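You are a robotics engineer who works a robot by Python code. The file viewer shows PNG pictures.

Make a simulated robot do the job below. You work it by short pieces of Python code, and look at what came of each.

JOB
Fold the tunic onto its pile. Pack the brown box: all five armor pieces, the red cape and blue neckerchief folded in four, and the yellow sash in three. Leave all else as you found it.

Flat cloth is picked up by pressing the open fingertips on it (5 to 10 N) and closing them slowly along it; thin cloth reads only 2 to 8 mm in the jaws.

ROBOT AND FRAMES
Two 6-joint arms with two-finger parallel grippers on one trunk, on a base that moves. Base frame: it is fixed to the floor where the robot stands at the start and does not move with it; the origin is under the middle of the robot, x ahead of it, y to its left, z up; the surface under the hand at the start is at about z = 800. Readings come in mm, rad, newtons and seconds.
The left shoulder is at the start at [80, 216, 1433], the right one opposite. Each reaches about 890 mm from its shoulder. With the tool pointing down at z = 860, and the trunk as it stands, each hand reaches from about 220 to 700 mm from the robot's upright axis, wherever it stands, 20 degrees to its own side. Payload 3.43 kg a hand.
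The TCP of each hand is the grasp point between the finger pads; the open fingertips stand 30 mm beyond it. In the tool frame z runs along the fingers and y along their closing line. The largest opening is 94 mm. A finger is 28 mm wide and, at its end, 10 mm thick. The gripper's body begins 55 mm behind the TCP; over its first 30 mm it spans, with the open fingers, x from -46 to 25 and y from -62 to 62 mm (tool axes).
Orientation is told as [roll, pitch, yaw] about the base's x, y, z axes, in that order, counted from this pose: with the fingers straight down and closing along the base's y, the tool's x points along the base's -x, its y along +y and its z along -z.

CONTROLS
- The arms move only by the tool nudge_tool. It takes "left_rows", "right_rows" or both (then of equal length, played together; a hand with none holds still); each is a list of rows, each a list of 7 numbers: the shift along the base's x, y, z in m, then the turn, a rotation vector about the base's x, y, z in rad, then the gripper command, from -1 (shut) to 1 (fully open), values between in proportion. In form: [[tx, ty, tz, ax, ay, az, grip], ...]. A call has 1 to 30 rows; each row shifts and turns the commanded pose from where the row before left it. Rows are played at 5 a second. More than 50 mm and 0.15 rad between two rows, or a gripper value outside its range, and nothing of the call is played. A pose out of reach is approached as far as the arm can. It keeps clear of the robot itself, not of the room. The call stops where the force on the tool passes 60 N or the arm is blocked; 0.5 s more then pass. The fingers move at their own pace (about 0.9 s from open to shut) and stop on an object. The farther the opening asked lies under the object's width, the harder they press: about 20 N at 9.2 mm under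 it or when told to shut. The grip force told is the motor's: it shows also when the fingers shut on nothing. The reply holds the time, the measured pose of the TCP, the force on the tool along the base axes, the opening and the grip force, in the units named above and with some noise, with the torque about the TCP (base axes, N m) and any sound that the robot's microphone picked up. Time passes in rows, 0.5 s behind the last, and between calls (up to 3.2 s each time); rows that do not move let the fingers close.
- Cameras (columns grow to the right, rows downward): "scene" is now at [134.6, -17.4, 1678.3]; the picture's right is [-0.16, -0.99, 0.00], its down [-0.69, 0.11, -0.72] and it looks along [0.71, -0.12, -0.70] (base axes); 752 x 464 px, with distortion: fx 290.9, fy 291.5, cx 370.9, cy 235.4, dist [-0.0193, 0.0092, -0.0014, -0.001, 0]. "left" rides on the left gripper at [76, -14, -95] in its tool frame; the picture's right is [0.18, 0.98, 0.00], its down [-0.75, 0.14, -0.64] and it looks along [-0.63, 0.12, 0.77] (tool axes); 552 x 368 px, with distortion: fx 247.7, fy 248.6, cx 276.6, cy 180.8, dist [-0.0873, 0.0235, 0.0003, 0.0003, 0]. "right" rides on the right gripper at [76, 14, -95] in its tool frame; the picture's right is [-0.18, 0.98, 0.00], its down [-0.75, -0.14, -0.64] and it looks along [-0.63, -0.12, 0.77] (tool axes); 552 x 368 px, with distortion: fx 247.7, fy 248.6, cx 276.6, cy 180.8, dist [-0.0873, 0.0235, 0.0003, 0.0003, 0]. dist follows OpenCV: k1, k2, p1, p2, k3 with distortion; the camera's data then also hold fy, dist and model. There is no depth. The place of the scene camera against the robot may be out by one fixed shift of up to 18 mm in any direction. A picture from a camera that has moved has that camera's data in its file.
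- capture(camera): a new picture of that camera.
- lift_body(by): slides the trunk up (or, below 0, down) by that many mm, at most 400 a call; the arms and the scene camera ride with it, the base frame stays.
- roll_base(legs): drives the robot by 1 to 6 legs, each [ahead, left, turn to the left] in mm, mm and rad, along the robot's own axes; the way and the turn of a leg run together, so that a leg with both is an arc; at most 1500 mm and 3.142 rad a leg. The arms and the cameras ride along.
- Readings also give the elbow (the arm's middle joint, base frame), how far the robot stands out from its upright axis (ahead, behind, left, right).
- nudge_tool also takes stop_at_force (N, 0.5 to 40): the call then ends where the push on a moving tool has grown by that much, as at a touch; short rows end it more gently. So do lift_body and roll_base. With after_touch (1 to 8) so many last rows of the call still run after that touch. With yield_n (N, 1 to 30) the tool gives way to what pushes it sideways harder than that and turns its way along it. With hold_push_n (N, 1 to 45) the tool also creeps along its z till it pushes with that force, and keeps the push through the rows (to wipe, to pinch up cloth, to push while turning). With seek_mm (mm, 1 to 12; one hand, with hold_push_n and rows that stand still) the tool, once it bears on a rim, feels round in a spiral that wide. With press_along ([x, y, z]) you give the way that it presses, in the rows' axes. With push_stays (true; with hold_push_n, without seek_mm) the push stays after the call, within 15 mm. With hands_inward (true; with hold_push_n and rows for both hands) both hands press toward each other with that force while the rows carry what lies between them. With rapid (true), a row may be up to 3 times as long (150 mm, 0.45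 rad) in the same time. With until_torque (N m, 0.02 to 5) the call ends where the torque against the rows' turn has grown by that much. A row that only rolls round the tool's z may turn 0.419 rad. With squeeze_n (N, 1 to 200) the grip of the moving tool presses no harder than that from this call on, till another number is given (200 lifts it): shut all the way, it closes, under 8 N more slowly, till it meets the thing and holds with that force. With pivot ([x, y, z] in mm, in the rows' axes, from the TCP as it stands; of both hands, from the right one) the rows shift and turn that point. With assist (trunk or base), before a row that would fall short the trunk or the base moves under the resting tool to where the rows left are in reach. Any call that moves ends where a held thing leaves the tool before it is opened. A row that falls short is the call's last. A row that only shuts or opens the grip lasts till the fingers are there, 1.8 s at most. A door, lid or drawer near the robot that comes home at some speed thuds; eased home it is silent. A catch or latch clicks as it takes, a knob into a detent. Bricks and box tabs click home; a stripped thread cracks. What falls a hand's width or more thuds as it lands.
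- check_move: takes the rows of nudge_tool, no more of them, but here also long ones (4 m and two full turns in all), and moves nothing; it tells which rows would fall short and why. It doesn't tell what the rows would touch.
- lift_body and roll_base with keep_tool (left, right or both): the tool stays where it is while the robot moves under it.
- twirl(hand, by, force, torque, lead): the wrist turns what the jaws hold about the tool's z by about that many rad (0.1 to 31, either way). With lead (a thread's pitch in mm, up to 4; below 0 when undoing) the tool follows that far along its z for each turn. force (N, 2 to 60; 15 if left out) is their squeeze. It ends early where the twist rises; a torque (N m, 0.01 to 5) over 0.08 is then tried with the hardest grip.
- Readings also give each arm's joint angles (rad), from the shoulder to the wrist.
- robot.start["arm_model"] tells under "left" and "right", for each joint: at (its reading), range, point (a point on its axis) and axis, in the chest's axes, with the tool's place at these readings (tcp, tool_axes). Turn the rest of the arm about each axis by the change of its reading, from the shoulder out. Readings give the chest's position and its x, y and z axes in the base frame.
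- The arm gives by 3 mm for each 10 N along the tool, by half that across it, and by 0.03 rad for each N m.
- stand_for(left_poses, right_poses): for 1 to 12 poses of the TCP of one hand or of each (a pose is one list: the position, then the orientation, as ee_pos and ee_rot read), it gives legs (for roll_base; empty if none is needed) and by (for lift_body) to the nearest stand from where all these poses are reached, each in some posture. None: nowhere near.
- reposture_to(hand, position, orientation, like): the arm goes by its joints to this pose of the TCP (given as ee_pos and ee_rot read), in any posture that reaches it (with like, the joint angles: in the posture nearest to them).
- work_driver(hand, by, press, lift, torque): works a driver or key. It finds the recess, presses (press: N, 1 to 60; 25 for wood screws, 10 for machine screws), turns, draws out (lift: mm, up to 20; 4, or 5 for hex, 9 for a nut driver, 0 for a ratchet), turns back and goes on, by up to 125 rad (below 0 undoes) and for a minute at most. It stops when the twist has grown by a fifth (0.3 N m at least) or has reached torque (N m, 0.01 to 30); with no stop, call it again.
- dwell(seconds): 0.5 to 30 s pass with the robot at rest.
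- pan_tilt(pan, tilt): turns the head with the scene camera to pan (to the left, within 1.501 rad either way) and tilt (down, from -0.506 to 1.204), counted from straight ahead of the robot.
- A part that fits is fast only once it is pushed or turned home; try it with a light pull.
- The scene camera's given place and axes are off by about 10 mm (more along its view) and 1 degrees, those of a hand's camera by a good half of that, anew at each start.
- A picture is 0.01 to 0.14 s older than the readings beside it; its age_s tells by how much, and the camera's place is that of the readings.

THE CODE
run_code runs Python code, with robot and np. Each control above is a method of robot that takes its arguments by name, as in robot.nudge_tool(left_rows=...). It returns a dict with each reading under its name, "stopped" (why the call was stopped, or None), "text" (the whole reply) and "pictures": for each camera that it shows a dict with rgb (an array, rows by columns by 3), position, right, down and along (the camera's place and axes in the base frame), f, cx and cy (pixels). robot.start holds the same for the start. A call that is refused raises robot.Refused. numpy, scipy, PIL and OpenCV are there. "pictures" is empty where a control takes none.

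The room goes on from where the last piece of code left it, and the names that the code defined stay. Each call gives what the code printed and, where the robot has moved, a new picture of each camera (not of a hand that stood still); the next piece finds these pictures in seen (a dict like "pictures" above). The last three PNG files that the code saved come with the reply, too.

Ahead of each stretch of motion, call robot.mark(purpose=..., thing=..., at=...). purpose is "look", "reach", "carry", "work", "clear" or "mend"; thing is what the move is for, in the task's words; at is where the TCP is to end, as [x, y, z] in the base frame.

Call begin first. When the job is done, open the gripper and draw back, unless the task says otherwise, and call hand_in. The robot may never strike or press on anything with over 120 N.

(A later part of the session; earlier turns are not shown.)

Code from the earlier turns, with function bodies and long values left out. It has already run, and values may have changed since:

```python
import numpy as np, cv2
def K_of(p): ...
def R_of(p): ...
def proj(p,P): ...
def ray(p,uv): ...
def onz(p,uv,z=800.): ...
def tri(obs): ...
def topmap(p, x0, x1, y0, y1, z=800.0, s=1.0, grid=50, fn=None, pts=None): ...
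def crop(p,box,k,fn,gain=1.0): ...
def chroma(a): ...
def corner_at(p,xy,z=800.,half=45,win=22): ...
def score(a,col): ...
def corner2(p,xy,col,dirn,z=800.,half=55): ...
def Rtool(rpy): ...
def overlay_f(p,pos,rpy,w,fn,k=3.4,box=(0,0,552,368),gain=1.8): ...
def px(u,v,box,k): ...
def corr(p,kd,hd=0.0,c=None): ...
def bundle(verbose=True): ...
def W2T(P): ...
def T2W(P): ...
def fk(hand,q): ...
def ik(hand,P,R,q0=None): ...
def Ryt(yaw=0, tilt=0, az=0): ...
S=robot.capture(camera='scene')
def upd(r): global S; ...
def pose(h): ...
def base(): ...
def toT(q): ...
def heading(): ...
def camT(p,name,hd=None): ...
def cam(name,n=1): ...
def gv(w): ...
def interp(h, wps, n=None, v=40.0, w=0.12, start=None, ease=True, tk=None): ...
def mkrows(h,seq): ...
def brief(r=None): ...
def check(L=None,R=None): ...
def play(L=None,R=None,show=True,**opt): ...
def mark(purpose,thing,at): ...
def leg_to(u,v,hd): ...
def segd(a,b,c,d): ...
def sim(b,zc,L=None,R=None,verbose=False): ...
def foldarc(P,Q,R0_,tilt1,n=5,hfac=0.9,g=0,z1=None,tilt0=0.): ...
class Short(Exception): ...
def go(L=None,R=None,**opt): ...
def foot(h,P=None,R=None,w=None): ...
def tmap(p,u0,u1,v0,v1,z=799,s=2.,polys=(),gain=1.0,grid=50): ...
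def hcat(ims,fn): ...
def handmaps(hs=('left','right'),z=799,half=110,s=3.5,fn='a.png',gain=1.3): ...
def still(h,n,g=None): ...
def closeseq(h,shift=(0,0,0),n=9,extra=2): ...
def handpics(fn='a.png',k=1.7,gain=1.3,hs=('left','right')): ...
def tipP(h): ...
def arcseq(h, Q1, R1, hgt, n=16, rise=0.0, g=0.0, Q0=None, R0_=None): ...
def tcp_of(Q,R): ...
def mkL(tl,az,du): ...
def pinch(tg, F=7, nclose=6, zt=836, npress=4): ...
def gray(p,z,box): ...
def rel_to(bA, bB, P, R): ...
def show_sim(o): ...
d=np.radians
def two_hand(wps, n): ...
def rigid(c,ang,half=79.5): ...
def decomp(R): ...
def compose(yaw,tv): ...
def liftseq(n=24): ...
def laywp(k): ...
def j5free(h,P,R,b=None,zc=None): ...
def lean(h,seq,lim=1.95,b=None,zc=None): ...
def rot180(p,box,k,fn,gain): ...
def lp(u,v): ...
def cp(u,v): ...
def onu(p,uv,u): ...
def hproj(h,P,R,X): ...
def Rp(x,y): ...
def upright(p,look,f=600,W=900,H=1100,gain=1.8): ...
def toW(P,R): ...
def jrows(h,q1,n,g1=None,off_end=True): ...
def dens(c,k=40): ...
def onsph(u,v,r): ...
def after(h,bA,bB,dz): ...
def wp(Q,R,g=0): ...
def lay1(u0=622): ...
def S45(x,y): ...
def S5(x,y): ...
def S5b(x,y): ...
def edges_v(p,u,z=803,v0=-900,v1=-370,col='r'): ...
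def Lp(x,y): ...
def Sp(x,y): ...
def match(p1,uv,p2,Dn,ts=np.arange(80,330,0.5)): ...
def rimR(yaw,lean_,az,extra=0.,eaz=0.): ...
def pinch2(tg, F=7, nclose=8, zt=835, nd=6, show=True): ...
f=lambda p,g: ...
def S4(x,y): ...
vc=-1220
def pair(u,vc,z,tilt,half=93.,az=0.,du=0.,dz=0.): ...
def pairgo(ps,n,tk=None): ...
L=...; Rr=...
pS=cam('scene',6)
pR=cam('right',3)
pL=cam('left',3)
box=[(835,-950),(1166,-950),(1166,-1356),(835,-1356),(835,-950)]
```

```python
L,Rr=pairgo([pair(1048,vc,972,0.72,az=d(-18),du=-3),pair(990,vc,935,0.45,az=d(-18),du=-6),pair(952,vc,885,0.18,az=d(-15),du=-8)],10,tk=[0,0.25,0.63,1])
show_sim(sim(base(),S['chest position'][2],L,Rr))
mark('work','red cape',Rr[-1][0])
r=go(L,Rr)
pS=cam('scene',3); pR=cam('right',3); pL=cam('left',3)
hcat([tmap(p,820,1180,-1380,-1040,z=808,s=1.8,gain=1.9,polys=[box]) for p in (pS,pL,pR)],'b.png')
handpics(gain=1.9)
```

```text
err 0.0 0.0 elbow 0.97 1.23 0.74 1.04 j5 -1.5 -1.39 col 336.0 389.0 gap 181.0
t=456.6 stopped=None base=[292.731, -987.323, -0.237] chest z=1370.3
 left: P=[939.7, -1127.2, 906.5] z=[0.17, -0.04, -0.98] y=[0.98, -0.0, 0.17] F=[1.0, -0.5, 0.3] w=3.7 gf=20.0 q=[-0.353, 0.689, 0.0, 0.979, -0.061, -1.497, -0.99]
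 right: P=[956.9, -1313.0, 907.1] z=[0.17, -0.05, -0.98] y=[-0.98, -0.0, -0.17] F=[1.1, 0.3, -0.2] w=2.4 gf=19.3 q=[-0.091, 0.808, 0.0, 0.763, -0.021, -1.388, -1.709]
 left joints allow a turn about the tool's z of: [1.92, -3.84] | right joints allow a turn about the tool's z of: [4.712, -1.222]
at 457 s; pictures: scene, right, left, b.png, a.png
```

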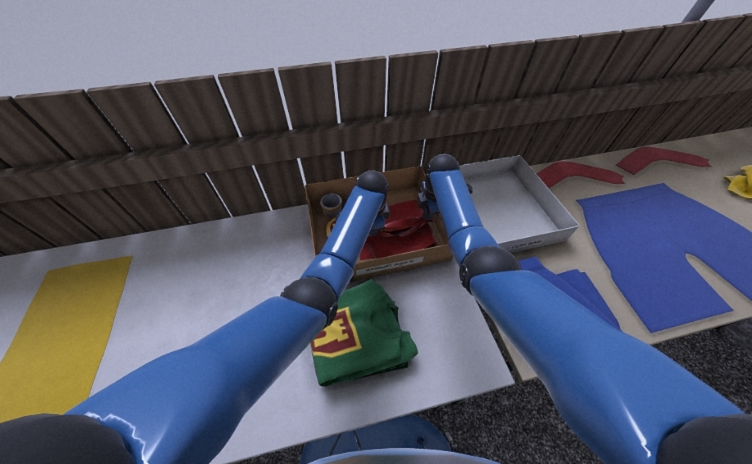

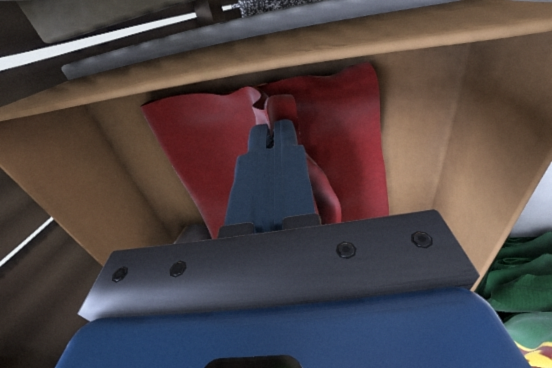

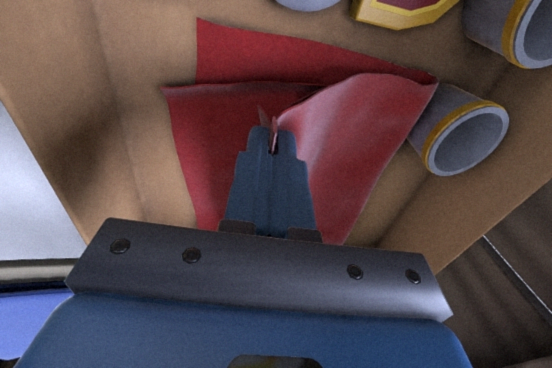

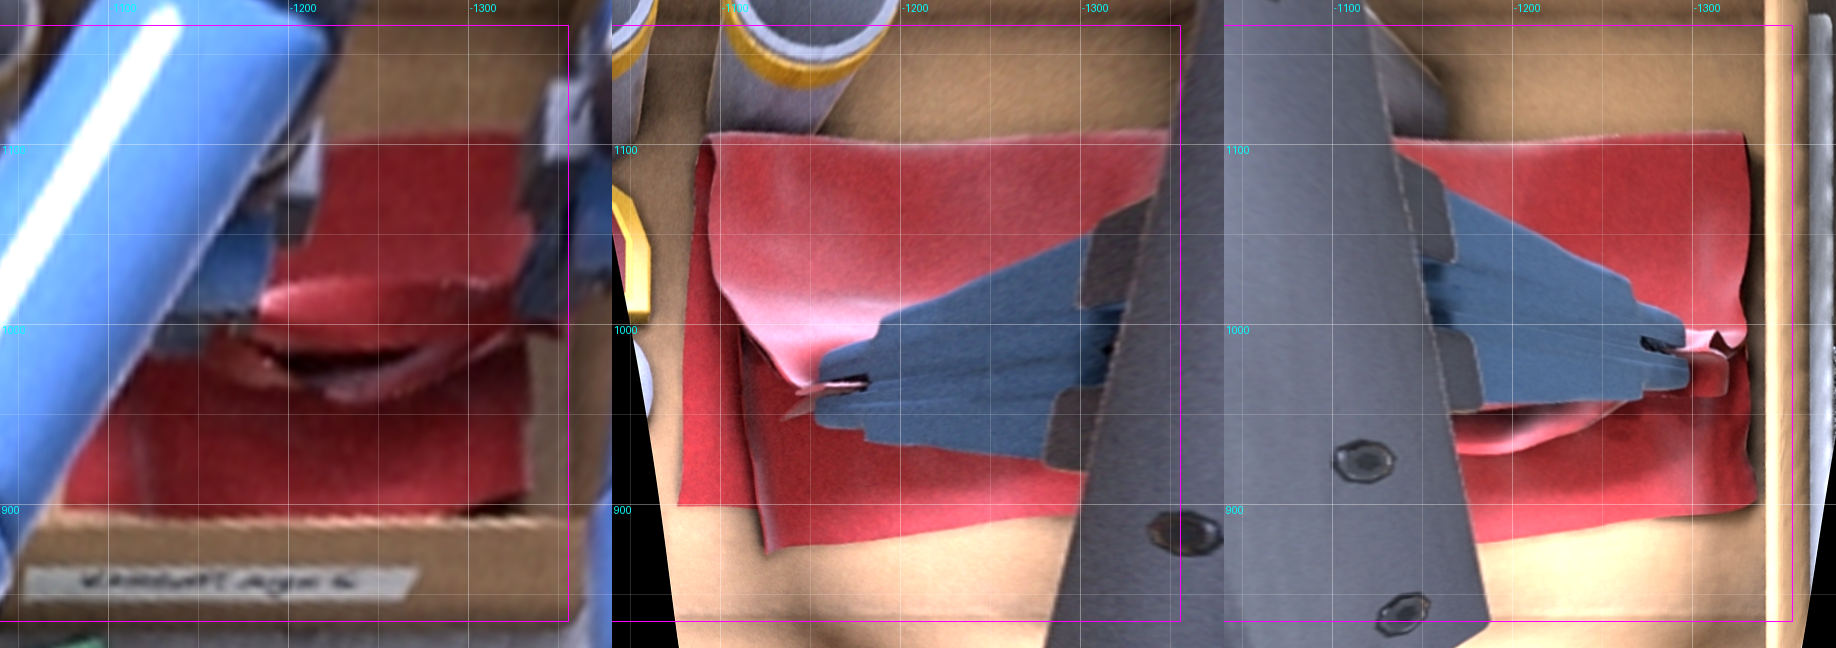

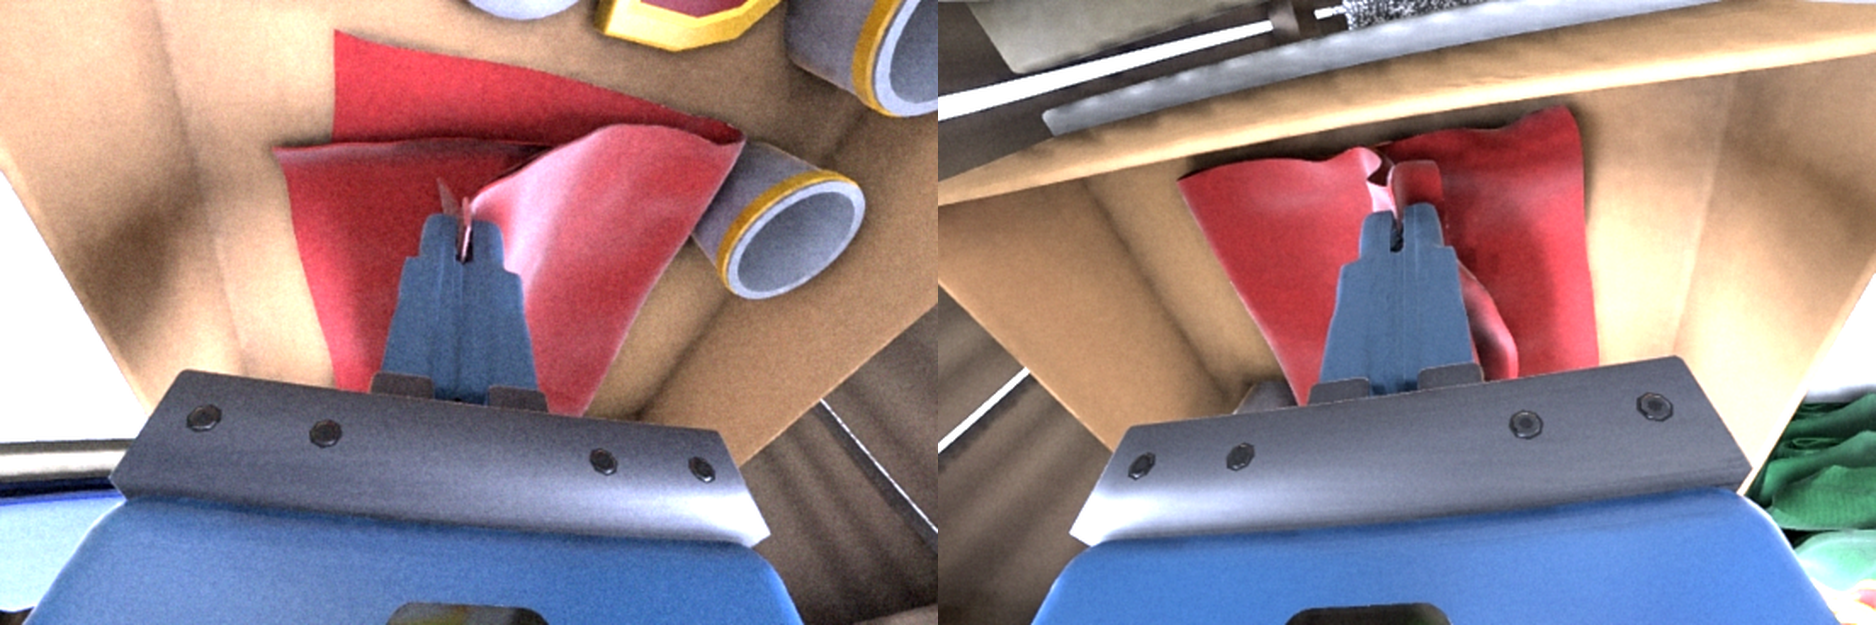

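```python
def W2(ql,qr,tl,az=d(-10),g=0): return wp(ql,Ryt(d(-90),tl,az),g),wp(qr,Ryt(d(90),tl,az),g)
L,Rr=pairgo([W2((940,-1126,852),(950,-1313,852),0.17),W2((937,-1116,832),(944,-1312,830),0.15),W2((936,-1111,823),(942,-1311,823),0.14)],7)
mark('work','red cape',Rr[-1][0])
r=go(L,Rr,stop_at_force=10)
pR=cam('right',2); pL=cam('left',2)
handpics(gain=1.9)
```

```text
t=460.0 stopped=None base=[292.731, -987.323, -0.237] chest z=1370.3
 left: P=[933.0, -1111.5, 845.9] z=[0.14, -0.03, -0.99] y=[0.99, 0.01, 0.14] F=[-0.9, -5.6, -0.4] w=3.7 gf=20.0 q=[-0.335, 0.689, 0.0, 0.791, -0.054, -1.342, -0.993]
 right: P=[938.7, -1308.9, 844.6] z=[0.14, -0.02, -0.99] y=[-0.99, -0.0, -0.14] F=[2.8, 4.7, -0.2] w=2.4 gf=19.2 q=[-0.084, 0.838, 0.0, 0.506, 0.005, -1.203, -1.724]
 left joints allow a turn about the tool's z of: [1.92, -4.014] | right joints allow a turn about the tool's z of: [4.712, -1.222]
at 460 s; pictures: scene, right, left, a.png
```

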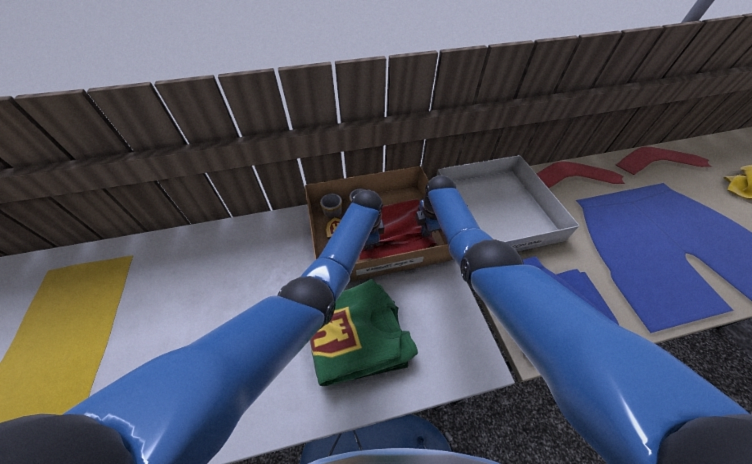

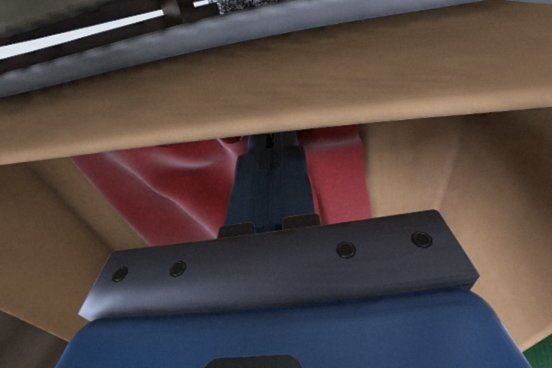

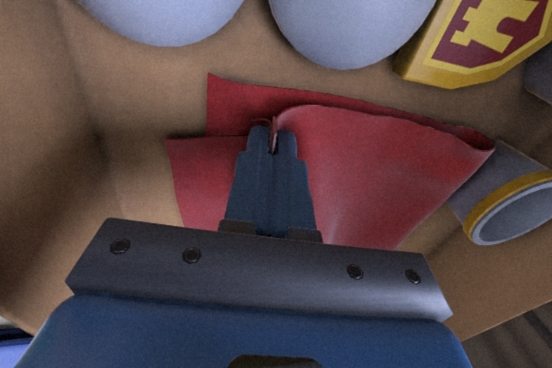

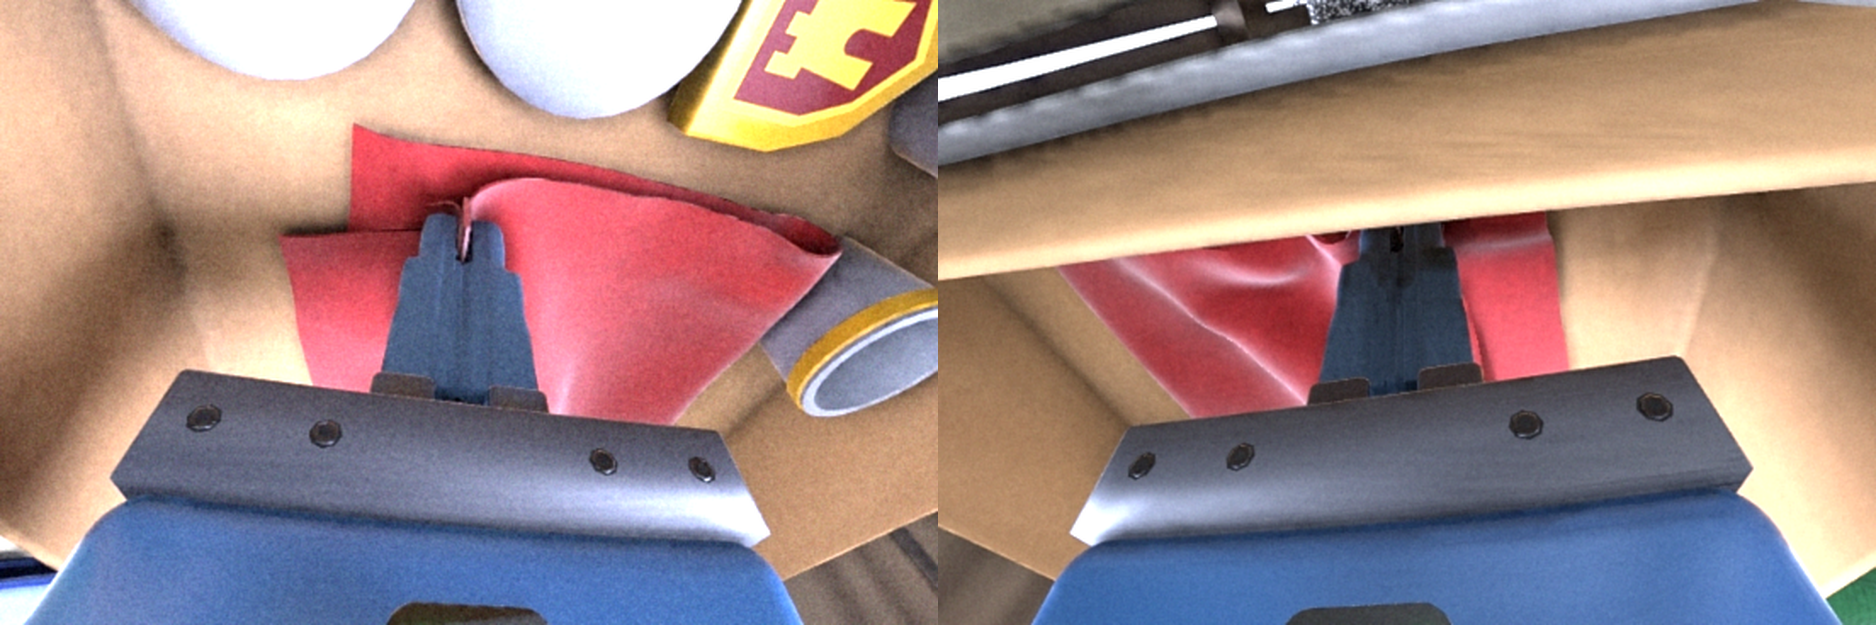

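```python
PL,RL=pose('left'); PR,RR=pose('right')
RLv=Ryt(d(-90),0.03,0); RRv=Ryt(d(90),0.03,0)
L=interp('left',[(PL+[-6,-4,2],None,14),(PL+[-18,-4,9],RLv,44),(PL+[-50,-4,16],RLv,46),(PL+[-52,0,60],RLv,46),(PL+[-45,10,125],Ryt(d(-90),0.15,d(-15)),46)],n=16,tk=[0,0.18,0.42,0.62,0.8,1],ease=False)
Rr=interp('right',[(PR+[-6,1,2],None,14),(PR+[-18,1,10],RRv,44),(PR+[-50,1,17],RRv,46),(PR+[-52,4,60],RRv,46),(PR+[-45,20,125],Ryt(d(90),0.15,d(-15)),46)],n=16,tk=[0,0.18,0.42,0.62,0.8,1],ease=False)
print([ (x[0]+55*-x[1][:,2]-62*x[1][:,1]).round().tolist() for x in L[3:11]])
mark('clear','red cape',Rr[-1][0])
r=go(L,Rr)
pS=cam('scene',3); pR=cam('right',3); pL=cam('left',3)
hcat([tmap(p,820,1180,-1380,-1040,z=812,s=1.8,gain=1.9,polys=[box]) for p in (pS,pL,pR)],'b.png')
handpics(gain=1.7)
```

```text
[[857.0, -1114.0, 897.0], [855.0, -1115.0, 901.0], [853.0, -1115.0, 905.0], [850.0, -1115.0, 909.0], [838.0, -1115.0, 910.0], [826.0, -1115.0, 912.0], [819.0, -1115.0, 915.0], [818.0, -1115.0, 926.0]]
t=463.9 stopped=None base=[292.731, -987.323, -0.237] chest z=1370.3
 left: P=[887.9, -1099.1, 970.0] z=[0.14, -0.03, -0.99] y=[0.99, 0.0, 0.14] F=[0.8, 0.9, -3.1] w=45.6 gf=0.2 q=[-0.361, 0.553, 0.0, 1.426, -0.056, -1.843, -0.998]
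 right: P=[893.9, -1290.0, 969.2] z=[0.15, -0.05, -0.99] y=[-0.99, -0.0, -0.15] F=[0.2, 1.5, -0.1] w=45.9 gf=0.0 q=[-0.117, 0.604, 0.0, 1.333, -0.03, -1.785, -1.693]
 left joints allow a turn about the tool's z of: [1.92, -4.014] | right joints allow a turn about the tool's z of: [4.712, -1.222]
at 464 s; pictures: scene, right, left, b.png, a.png
```

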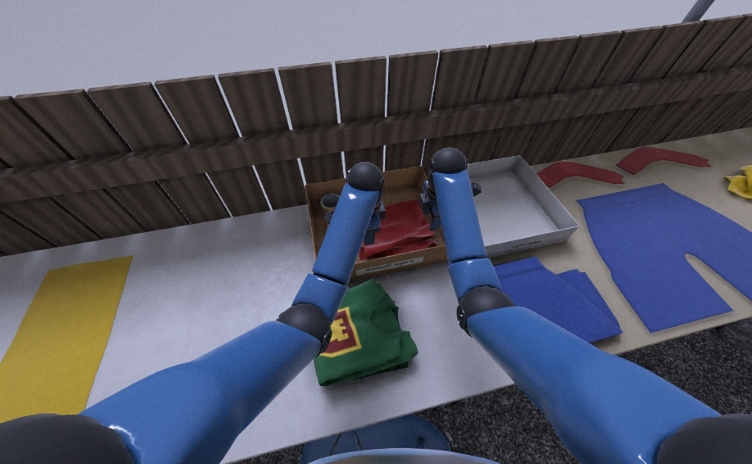

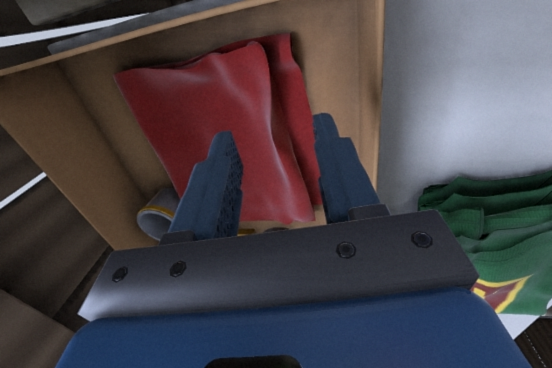

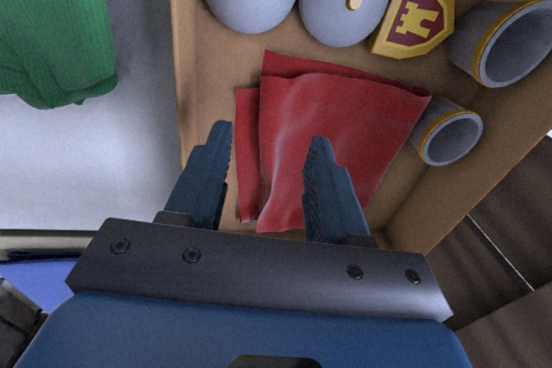

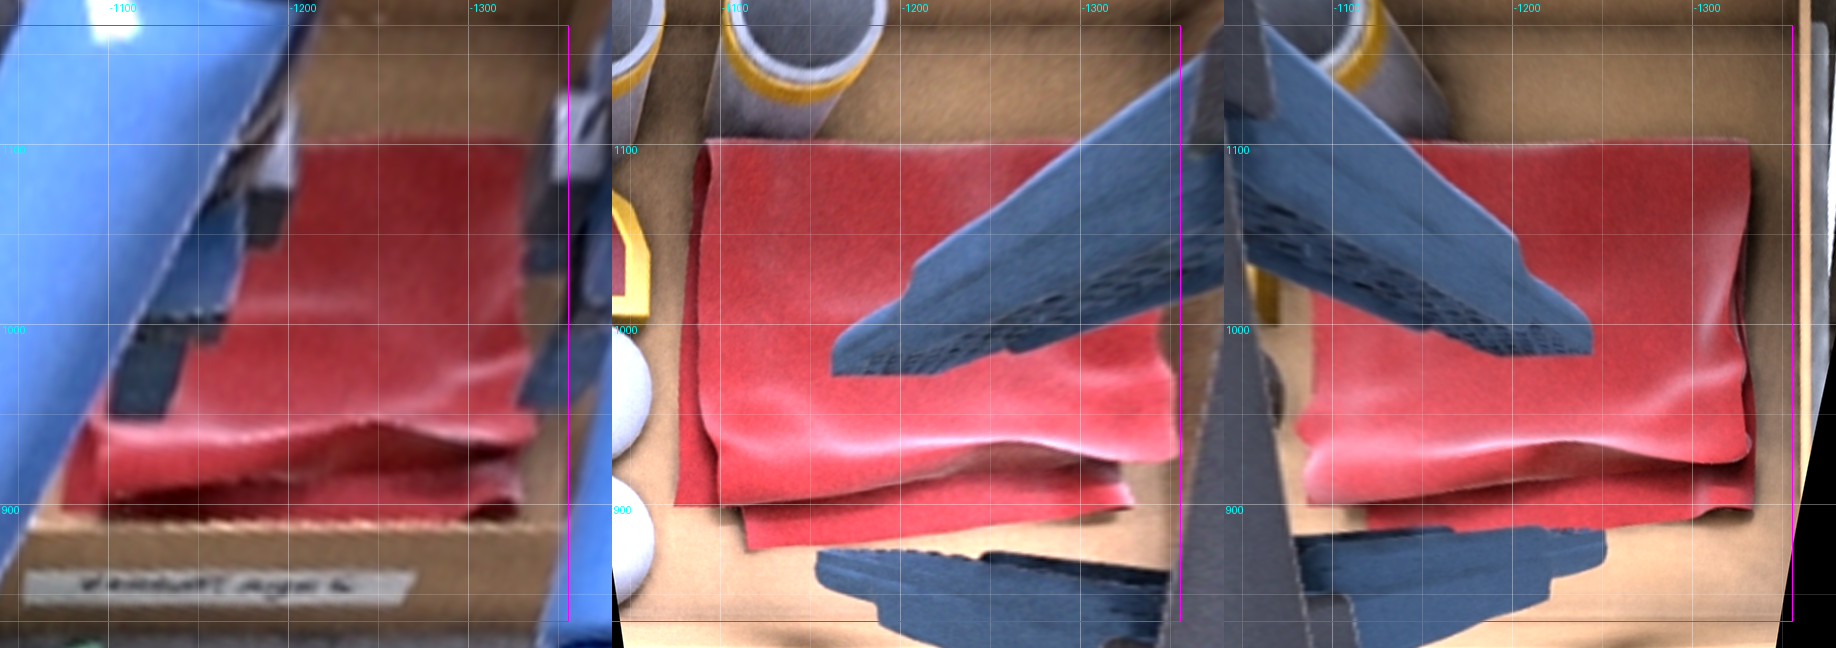

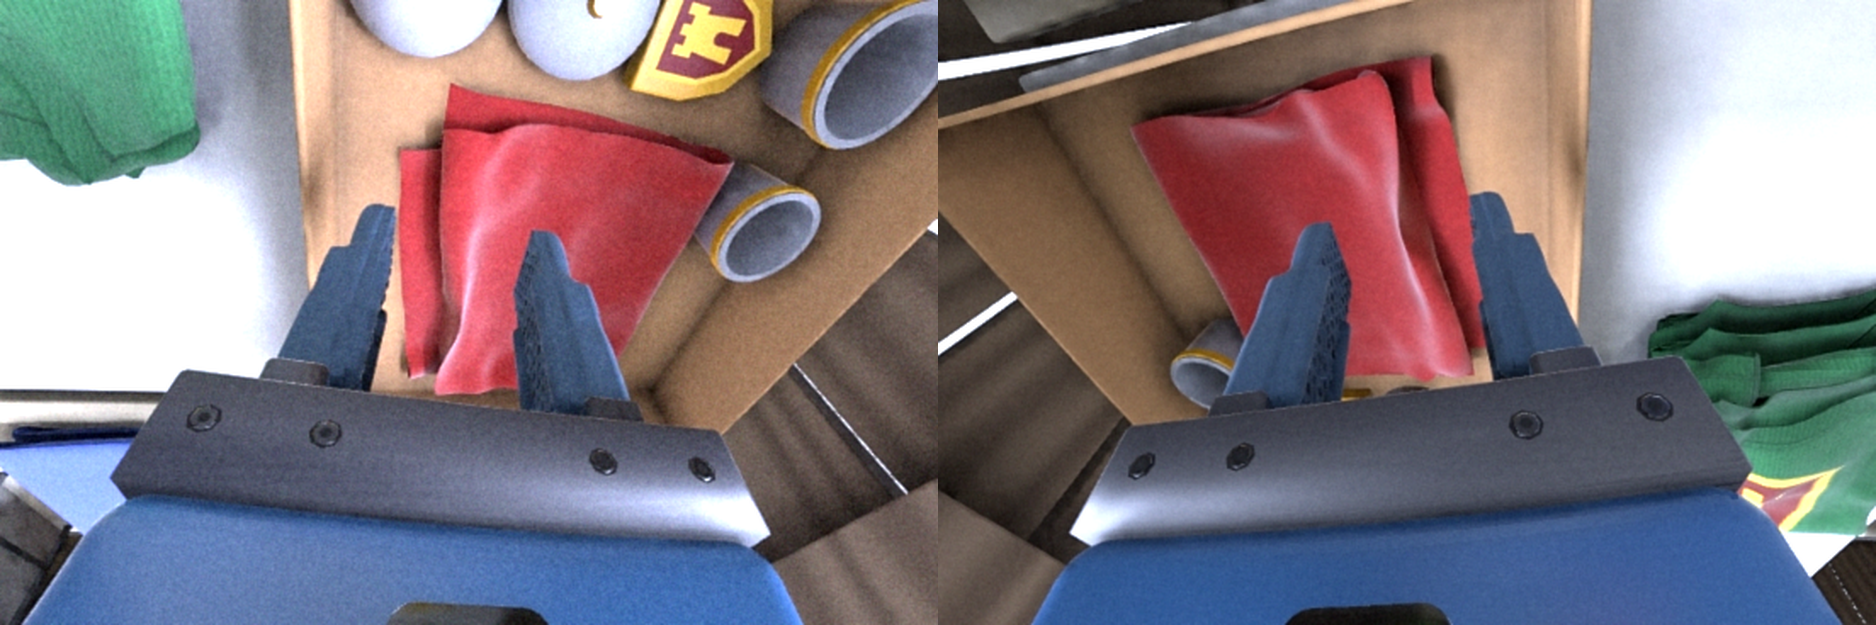

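```python
bA=base(); bB=np.array([140,-75,d(15)]); zc=S['chest position'][2]
RLy=Ryt(d(-90)); RRy=Ryt(d(90))
# test the fold from that stand
def nfold(zc_):
    QL=[(760,191,810),(700,191,925),(600,191,915),(525,191,818)]; tl=[0,0.25,0.55,0.9]
    return [wp(q,Ryt(d(-90),t,0)) for q,t in zip(QL,tl)],[wp((q[0],-67,q[2]),Ryt(d(90),t,0)) for q,t in zip(QL,tl)]
for zc_ in (1335,1320): print(np.array(sim(bB,zc_,*nfold(zc_))))
hl=rel_to(bA,bB,(752,188,965),Ryt(d(-90),0.12,d(5))); hr=rel_to(bA,bB,(752,-67,965),Ryt(d(90),0.12,d(5))); print(hl[0],hr[0])
L=interp('left',[(*hl,32)],n=10); Rr=interp('right',[(*hr,32)],n=10); show_sim(sim(bA,zc,L,Rr)); print(check(L,Rr))
```

```text
[[  0.     0.64  -1.45 396.     0.     1.2   -1.7  342.   258.  ]
 [  0.     1.64  -1.83 321.     0.     1.89  -1.95 282.   257.  ]
 [  0.     2.14  -1.59 239.     0.     2.25  -1.71 228.   257.  ]
 [  0.     2.04  -0.71 221.     0.     2.01  -1.31 191.   253.  ]]
[[  0.     0.72  -1.52 393.     0.     1.25  -1.75 342.   258.  ]
 [  0.     1.66  -1.87 325.     0.     1.91  -1.99 286.   257.  ]
 [  0.     2.17  -1.64 242.     0.     2.28  -1.76 228.   257.  ]
 [  0.     2.09  -0.75 221.     0.     2.06  -1.34 191.   253.  ]]
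[  955.97475063 -1049.13130969   965.        ] [  833.9900036  -1273.06148071   965.        ]
err 0.0 0.0 elbow 1.21 1.41 1.34 1.58 j5 -1.84 -1.92 col 322.0 330.0 gap 188.0
every row is in reach
at 464 s; pictures: scene
```

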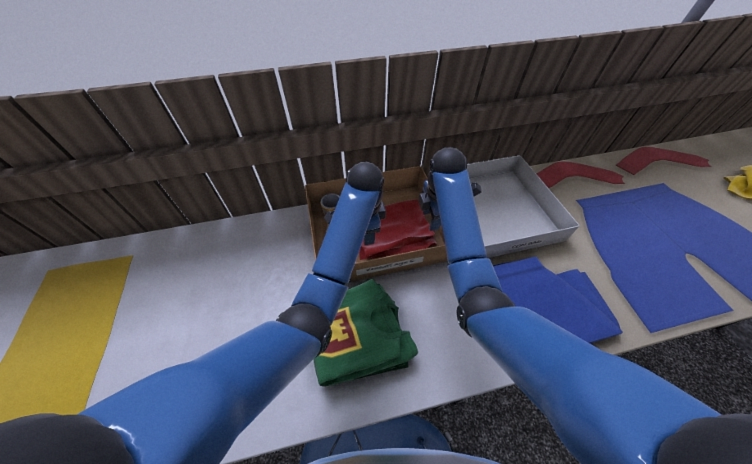

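```python
mark('reach','blue neckerchief',(752,-67,930))
go(L,Rr,show=False)
r=upd(robot.roll_base(legs=[leg_to(*bB)])); print(r['stopped'])
r=upd(robot.lift_body(by=-35)); brief(r)
handmaps(half=110,s=3.6,gain=1.4,z=801)
pS=cam('scene',2); tmap(pS,440,860,-150,260,z=801,s=2.0,gain=1.6).save('b.png')
```

```text
None
t=473.2 stopped=None base=[134.494, -82.584, 0.27] chest z=1335.1
 left: P=[747.0, 184.5, 931.0] z=[0.12, 0.01, -0.99] y=[0.99, 0.0, 0.12] F=[-0.4, 1.3, -1.3] w=32.3 gf=0.1 q=[-0.208, 0.665, 0.0, 1.216, -0.002, -1.758, -1.628]
 right: P=[746.7, -70.6, 931.3] z=[0.12, 0.01, -0.99] y=[-0.99, 0.0, -0.12] F=[0.4, -0.9, -1.1] w=32.3 gf=0.0 q=[-0.138, 0.452, 0.0, 1.585, -0.04, -1.922, -1.182]
at 473 s; pictures: scene, right, left, a.png, b.png
```

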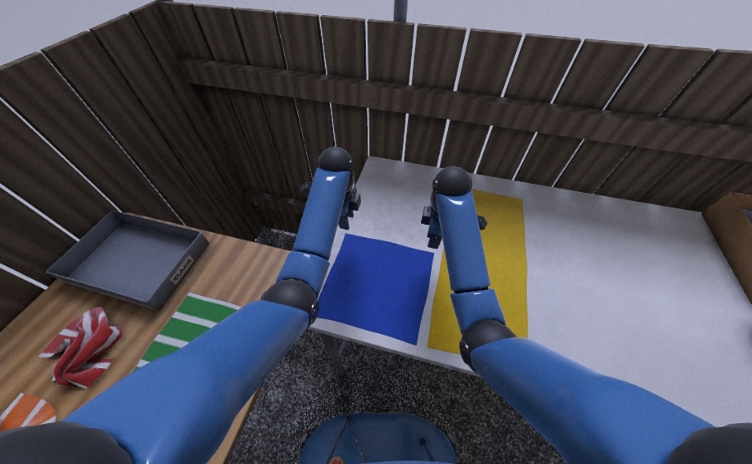

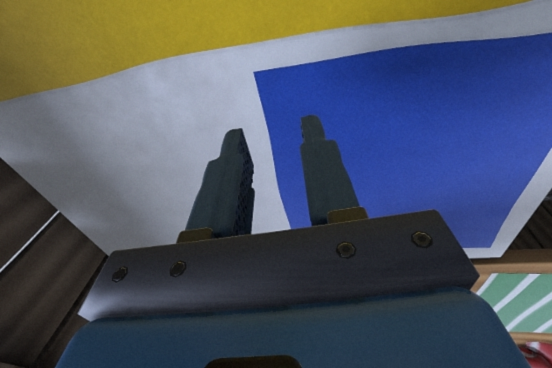

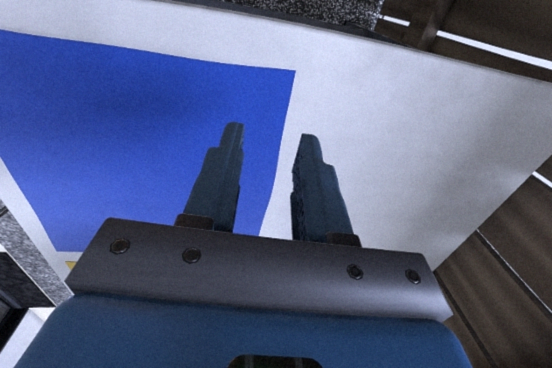

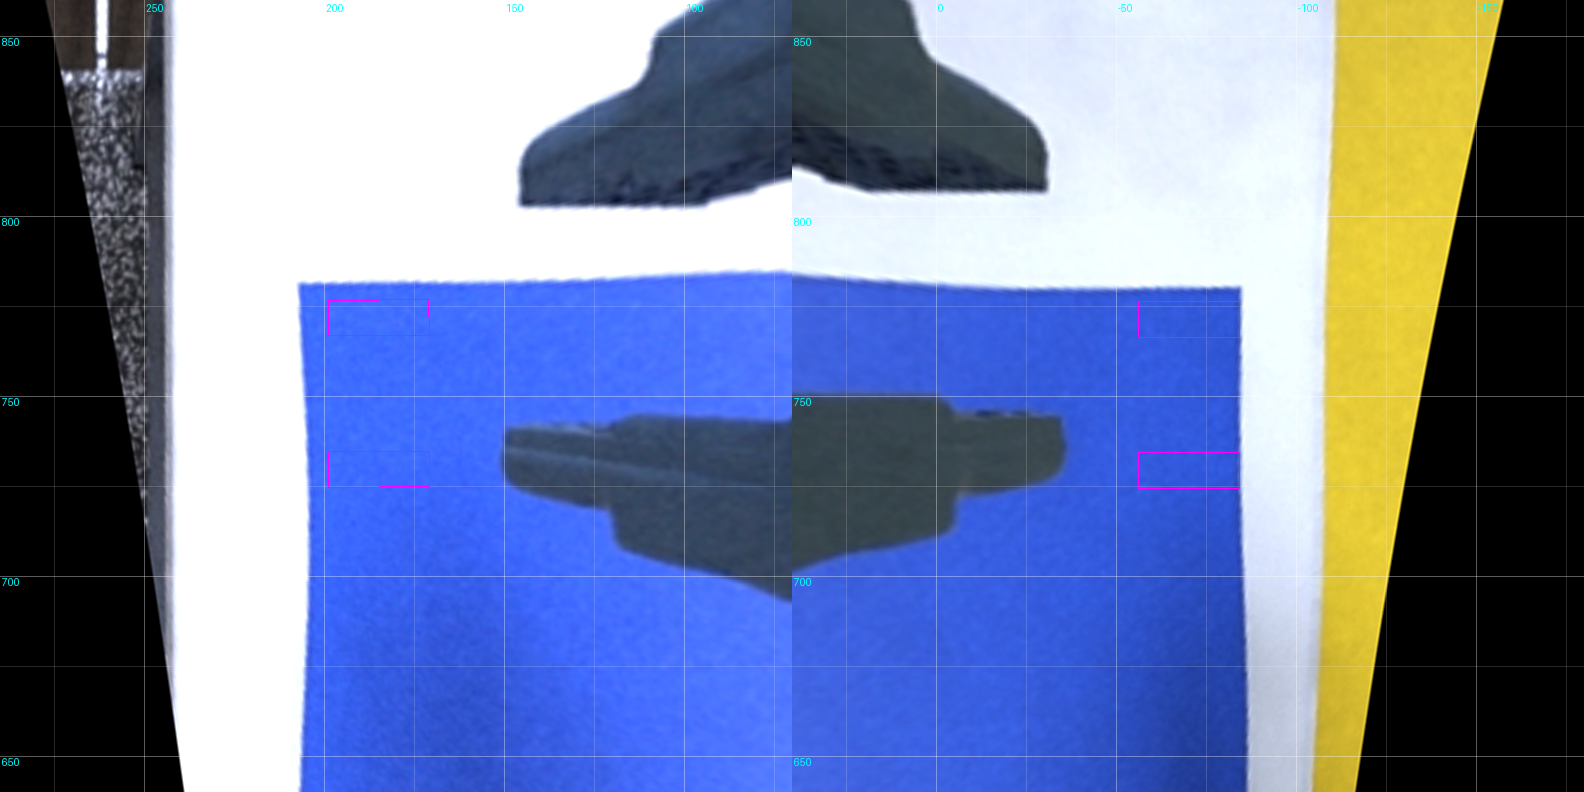

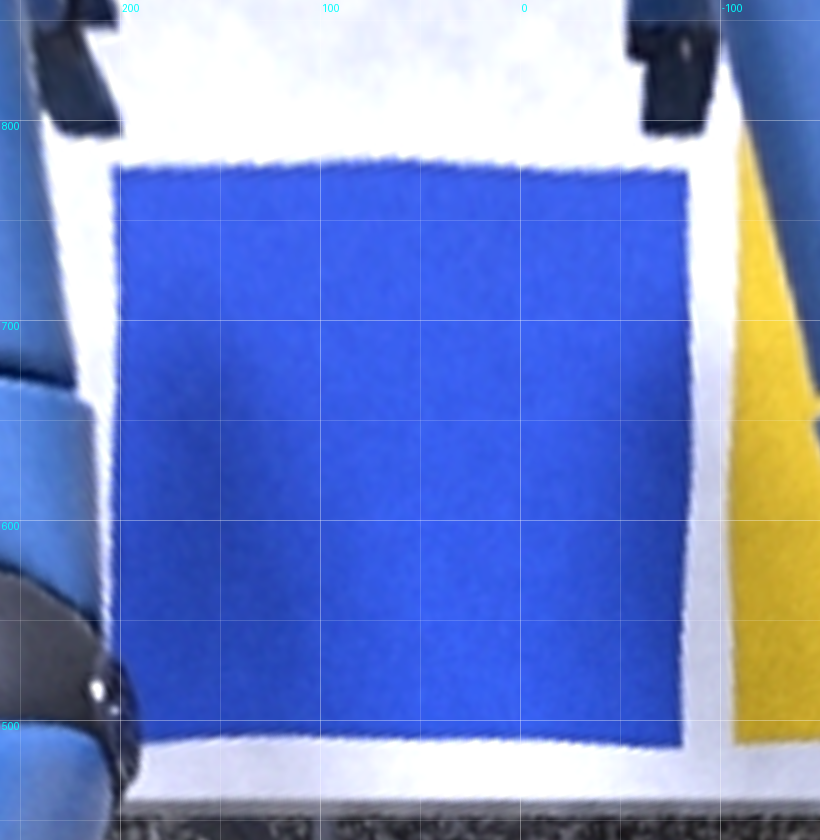

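```python
mark('reach','blue neckerchief',(756,-69,832))
r=pinch2({'left':((757.5,191.5),RLy,32,(-7,0)),'right':((756.5,-69),RRy,32,(-7,0))},F=7,nclose=7,nd=8,zt=834)
handpics(gain=1.6)
```

```text
pressed {'left': (831.2, 6.9), 'right': (831.1, 4.5)}
t=478.8 stopped=None base=[134.394, -82.59, 0.27] chest z=1335.1
 left: P=[750.7, 192.3, 831.2] z=[0.01, 0.0, -1.0] y=[1.0, 0.0, 0.01] F=[1.1, 0.9, 7.5] w=0.0 gf=12.6 q=[-0.194, 0.792, 0.0, 0.668, 0.002, -1.454, -1.644]
 right: P=[749.5, -67.8, 831.1] z=[0.0, 0.0, -1.0] y=[-1.0, 0.0, -0.0] F=[2.6, 0.7, 6.5] w=0.0 gf=11.5 q=[-0.126, 0.48, 0.0, 1.222, 0.002, -1.7, -1.178]
 left joints allow a turn about the tool's z of: [1.222, -4.538] | right joints allow a turn about the tool's z of: [4.189, -1.745]
at 479 s; pictures: scene, right, left, a.png
```

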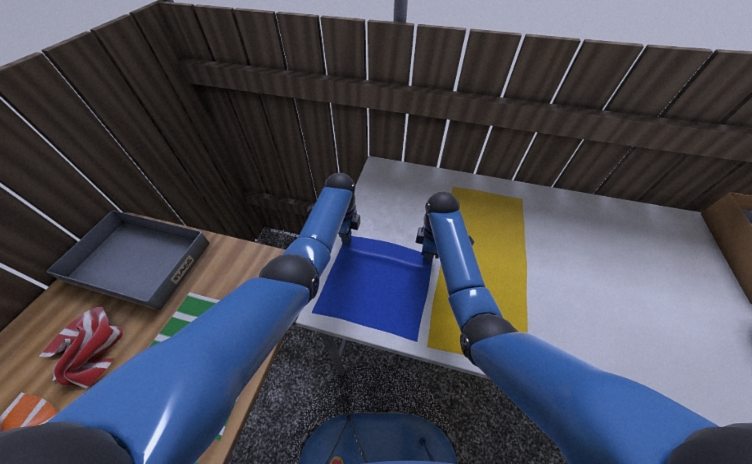

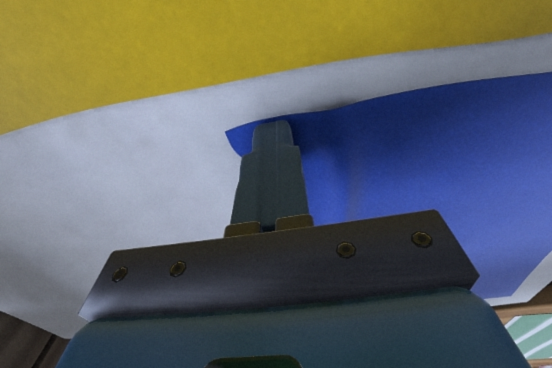

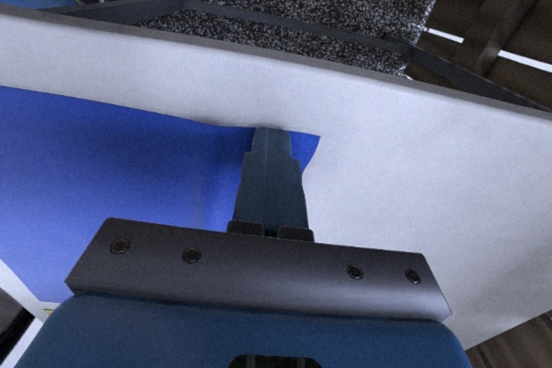

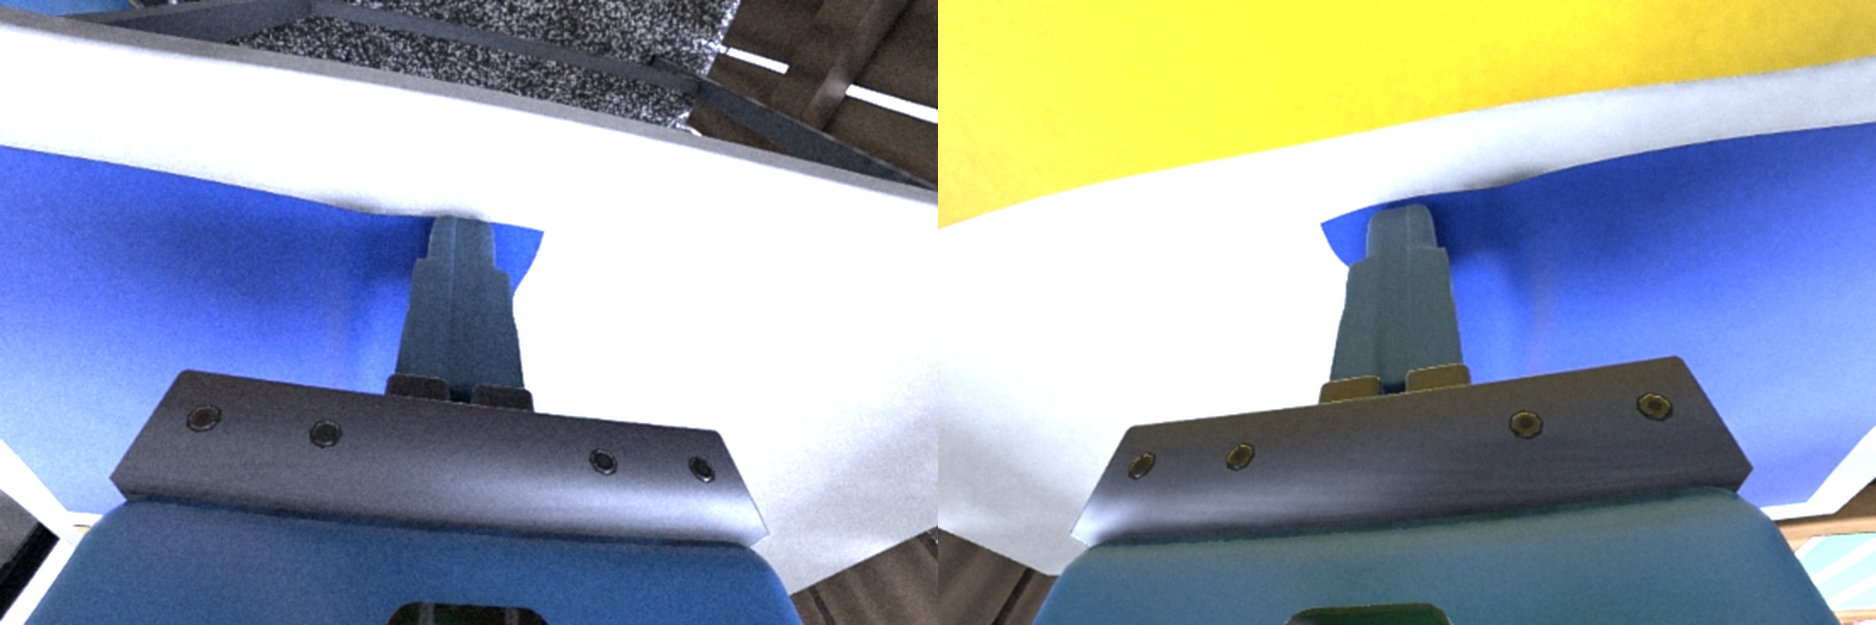

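```python
mark('mend','blue neckerchief',(757,-69,842))
L=interp('left',[((751,192,841),RLy,4),((757,191.5,843),RLy,48)],n=6,tk=[0,0.3,1]); Rr=interp('right',[((750,-68,841),RRy,4),((756,-69,843),RRy,48)],n=6,tk=[0,0.3,1])
r=go(L+[L[-1]],Rr+[Rr[-1]])
handmaps(half=70,s=6,gain=1.5,z=801)
```

```text
t=480.4 stopped=None base=[134.394, -82.59, 0.27] chest z=1335.1
 left: P=[755.7, 192.1, 837.9] z=[-0.01, -0.01, -1.0] y=[1.0, 0.0, -0.01] F=[-1.8, 1.6, -1.6] w=48.3 gf=0.1 q=[-0.194, 0.826, 0.0, 0.632, 0.003, -1.464, -1.642]
 right: P=[755.5, -69.1, 838.7] z=[-0.0, 0.0, -1.0] y=[-1.0, 0.0, 0.0] F=[-0.9, 0.4, -0.8] w=47.9 gf=0.0 q=[-0.119, 0.497, 0.0, 1.222, 0.002, -1.723, -1.183]
 left joints allow a turn about the tool's z of: [1.222, -4.538] | right joints allow a turn about the tool's z of: [4.189, -1.745]
at 480 s; pictures: scene, right, left, a.png
```

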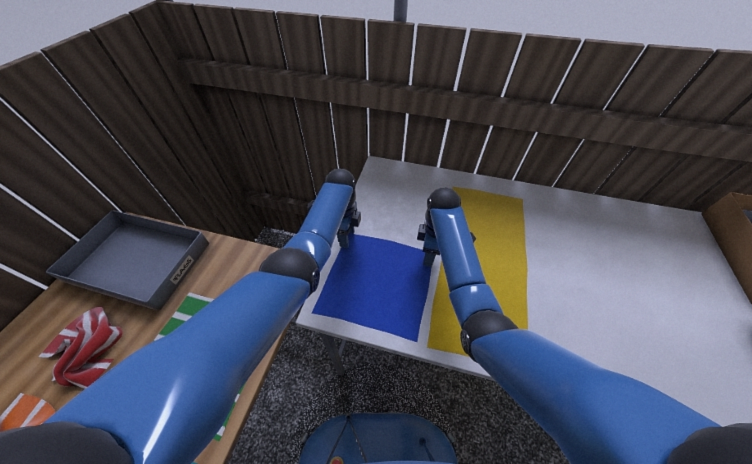

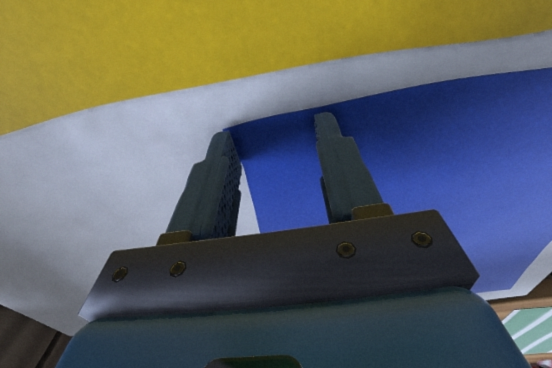

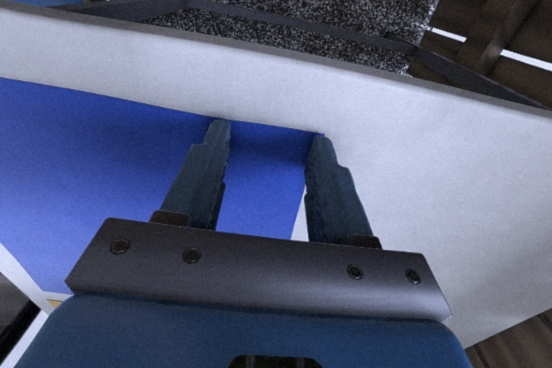

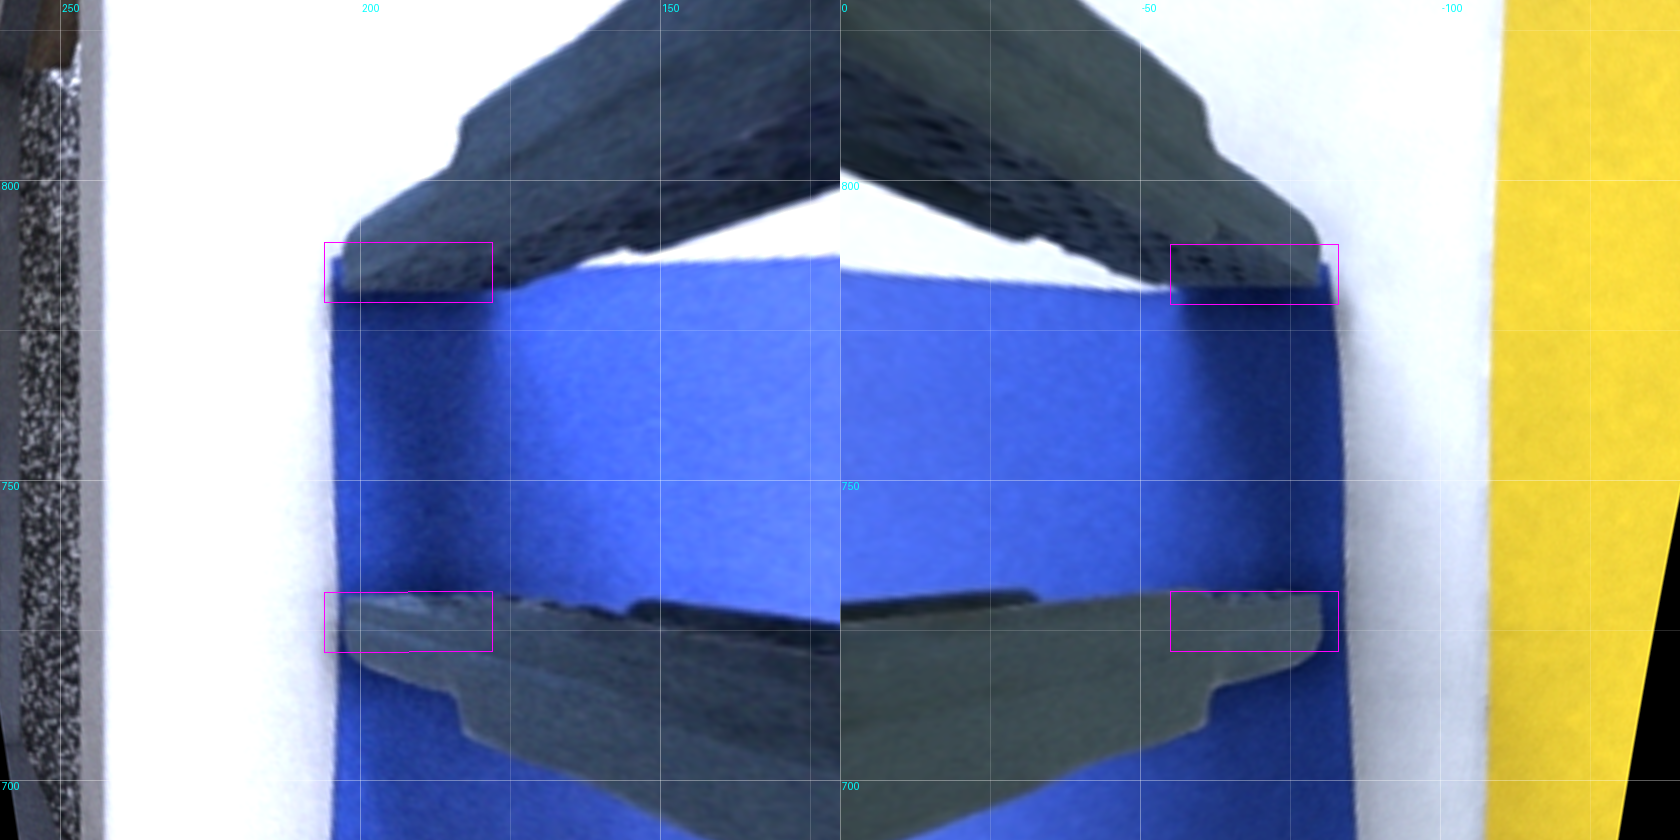

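```python
mark('mend','blue neckerchief',(766,-67,832))
L=interp('left',[((765,190,839),RLy,48),((766,189.5,834),RLy,48)],n=4); Rr=interp('right',[((765,-67.5,839),RRy,48),((766,-67,834),RRy,48)],n=4)
go(L,Rr,show=False)
r=play(still('left',3),still('right',3),hold_push_n=10,show=False); print([(pose(h)[0].round(1),S[h+'_contact_force']) for h in ('left','right')])
r=play(closeseq('left',(-20,0,0),n=12,extra=2),closeseq('right',(-20,0,0),n=12,extra=2),hold_push_n=10)
handpics(gain=1.8)
```

```text
[(array([766.2, 189.1, 831. ]), [0.8, 2.3, 8.8]), (array([766.1, -66.9, 831. ]), [-0.6, -0.6, 7.5])]
t=485.5 stopped=None base=[134.494, -82.584, 0.27] chest z=1335.1
 left: P=[747.6, 188.5, 831.2] z=[0.0, 0.0, -1.0] y=[1.0, -0.0, 0.0] F=[2.3, 1.1, 9.2] w=11.6 gf=14.3 q=[-0.201, 0.778, 0.0, 0.695, -0.005, -1.47, -1.639]
 right: P=[746.1, -66.4, 831.0] z=[0.01, 0.0, -1.0] y=[-1.0, -0.0, -0.01] F=[3.4, -1.6, 10.9] w=2.0 gf=19.9 q=[-0.133, 0.469, 0.0, 1.237, -0.002, -1.702, -1.176]
 left joints allow a turn about the tool's z of: [1.222, -4.538] | right joints allow a turn about the tool's z of: [4.189, -1.745]
at 486 s; pictures: scene, right, left, a.png
```

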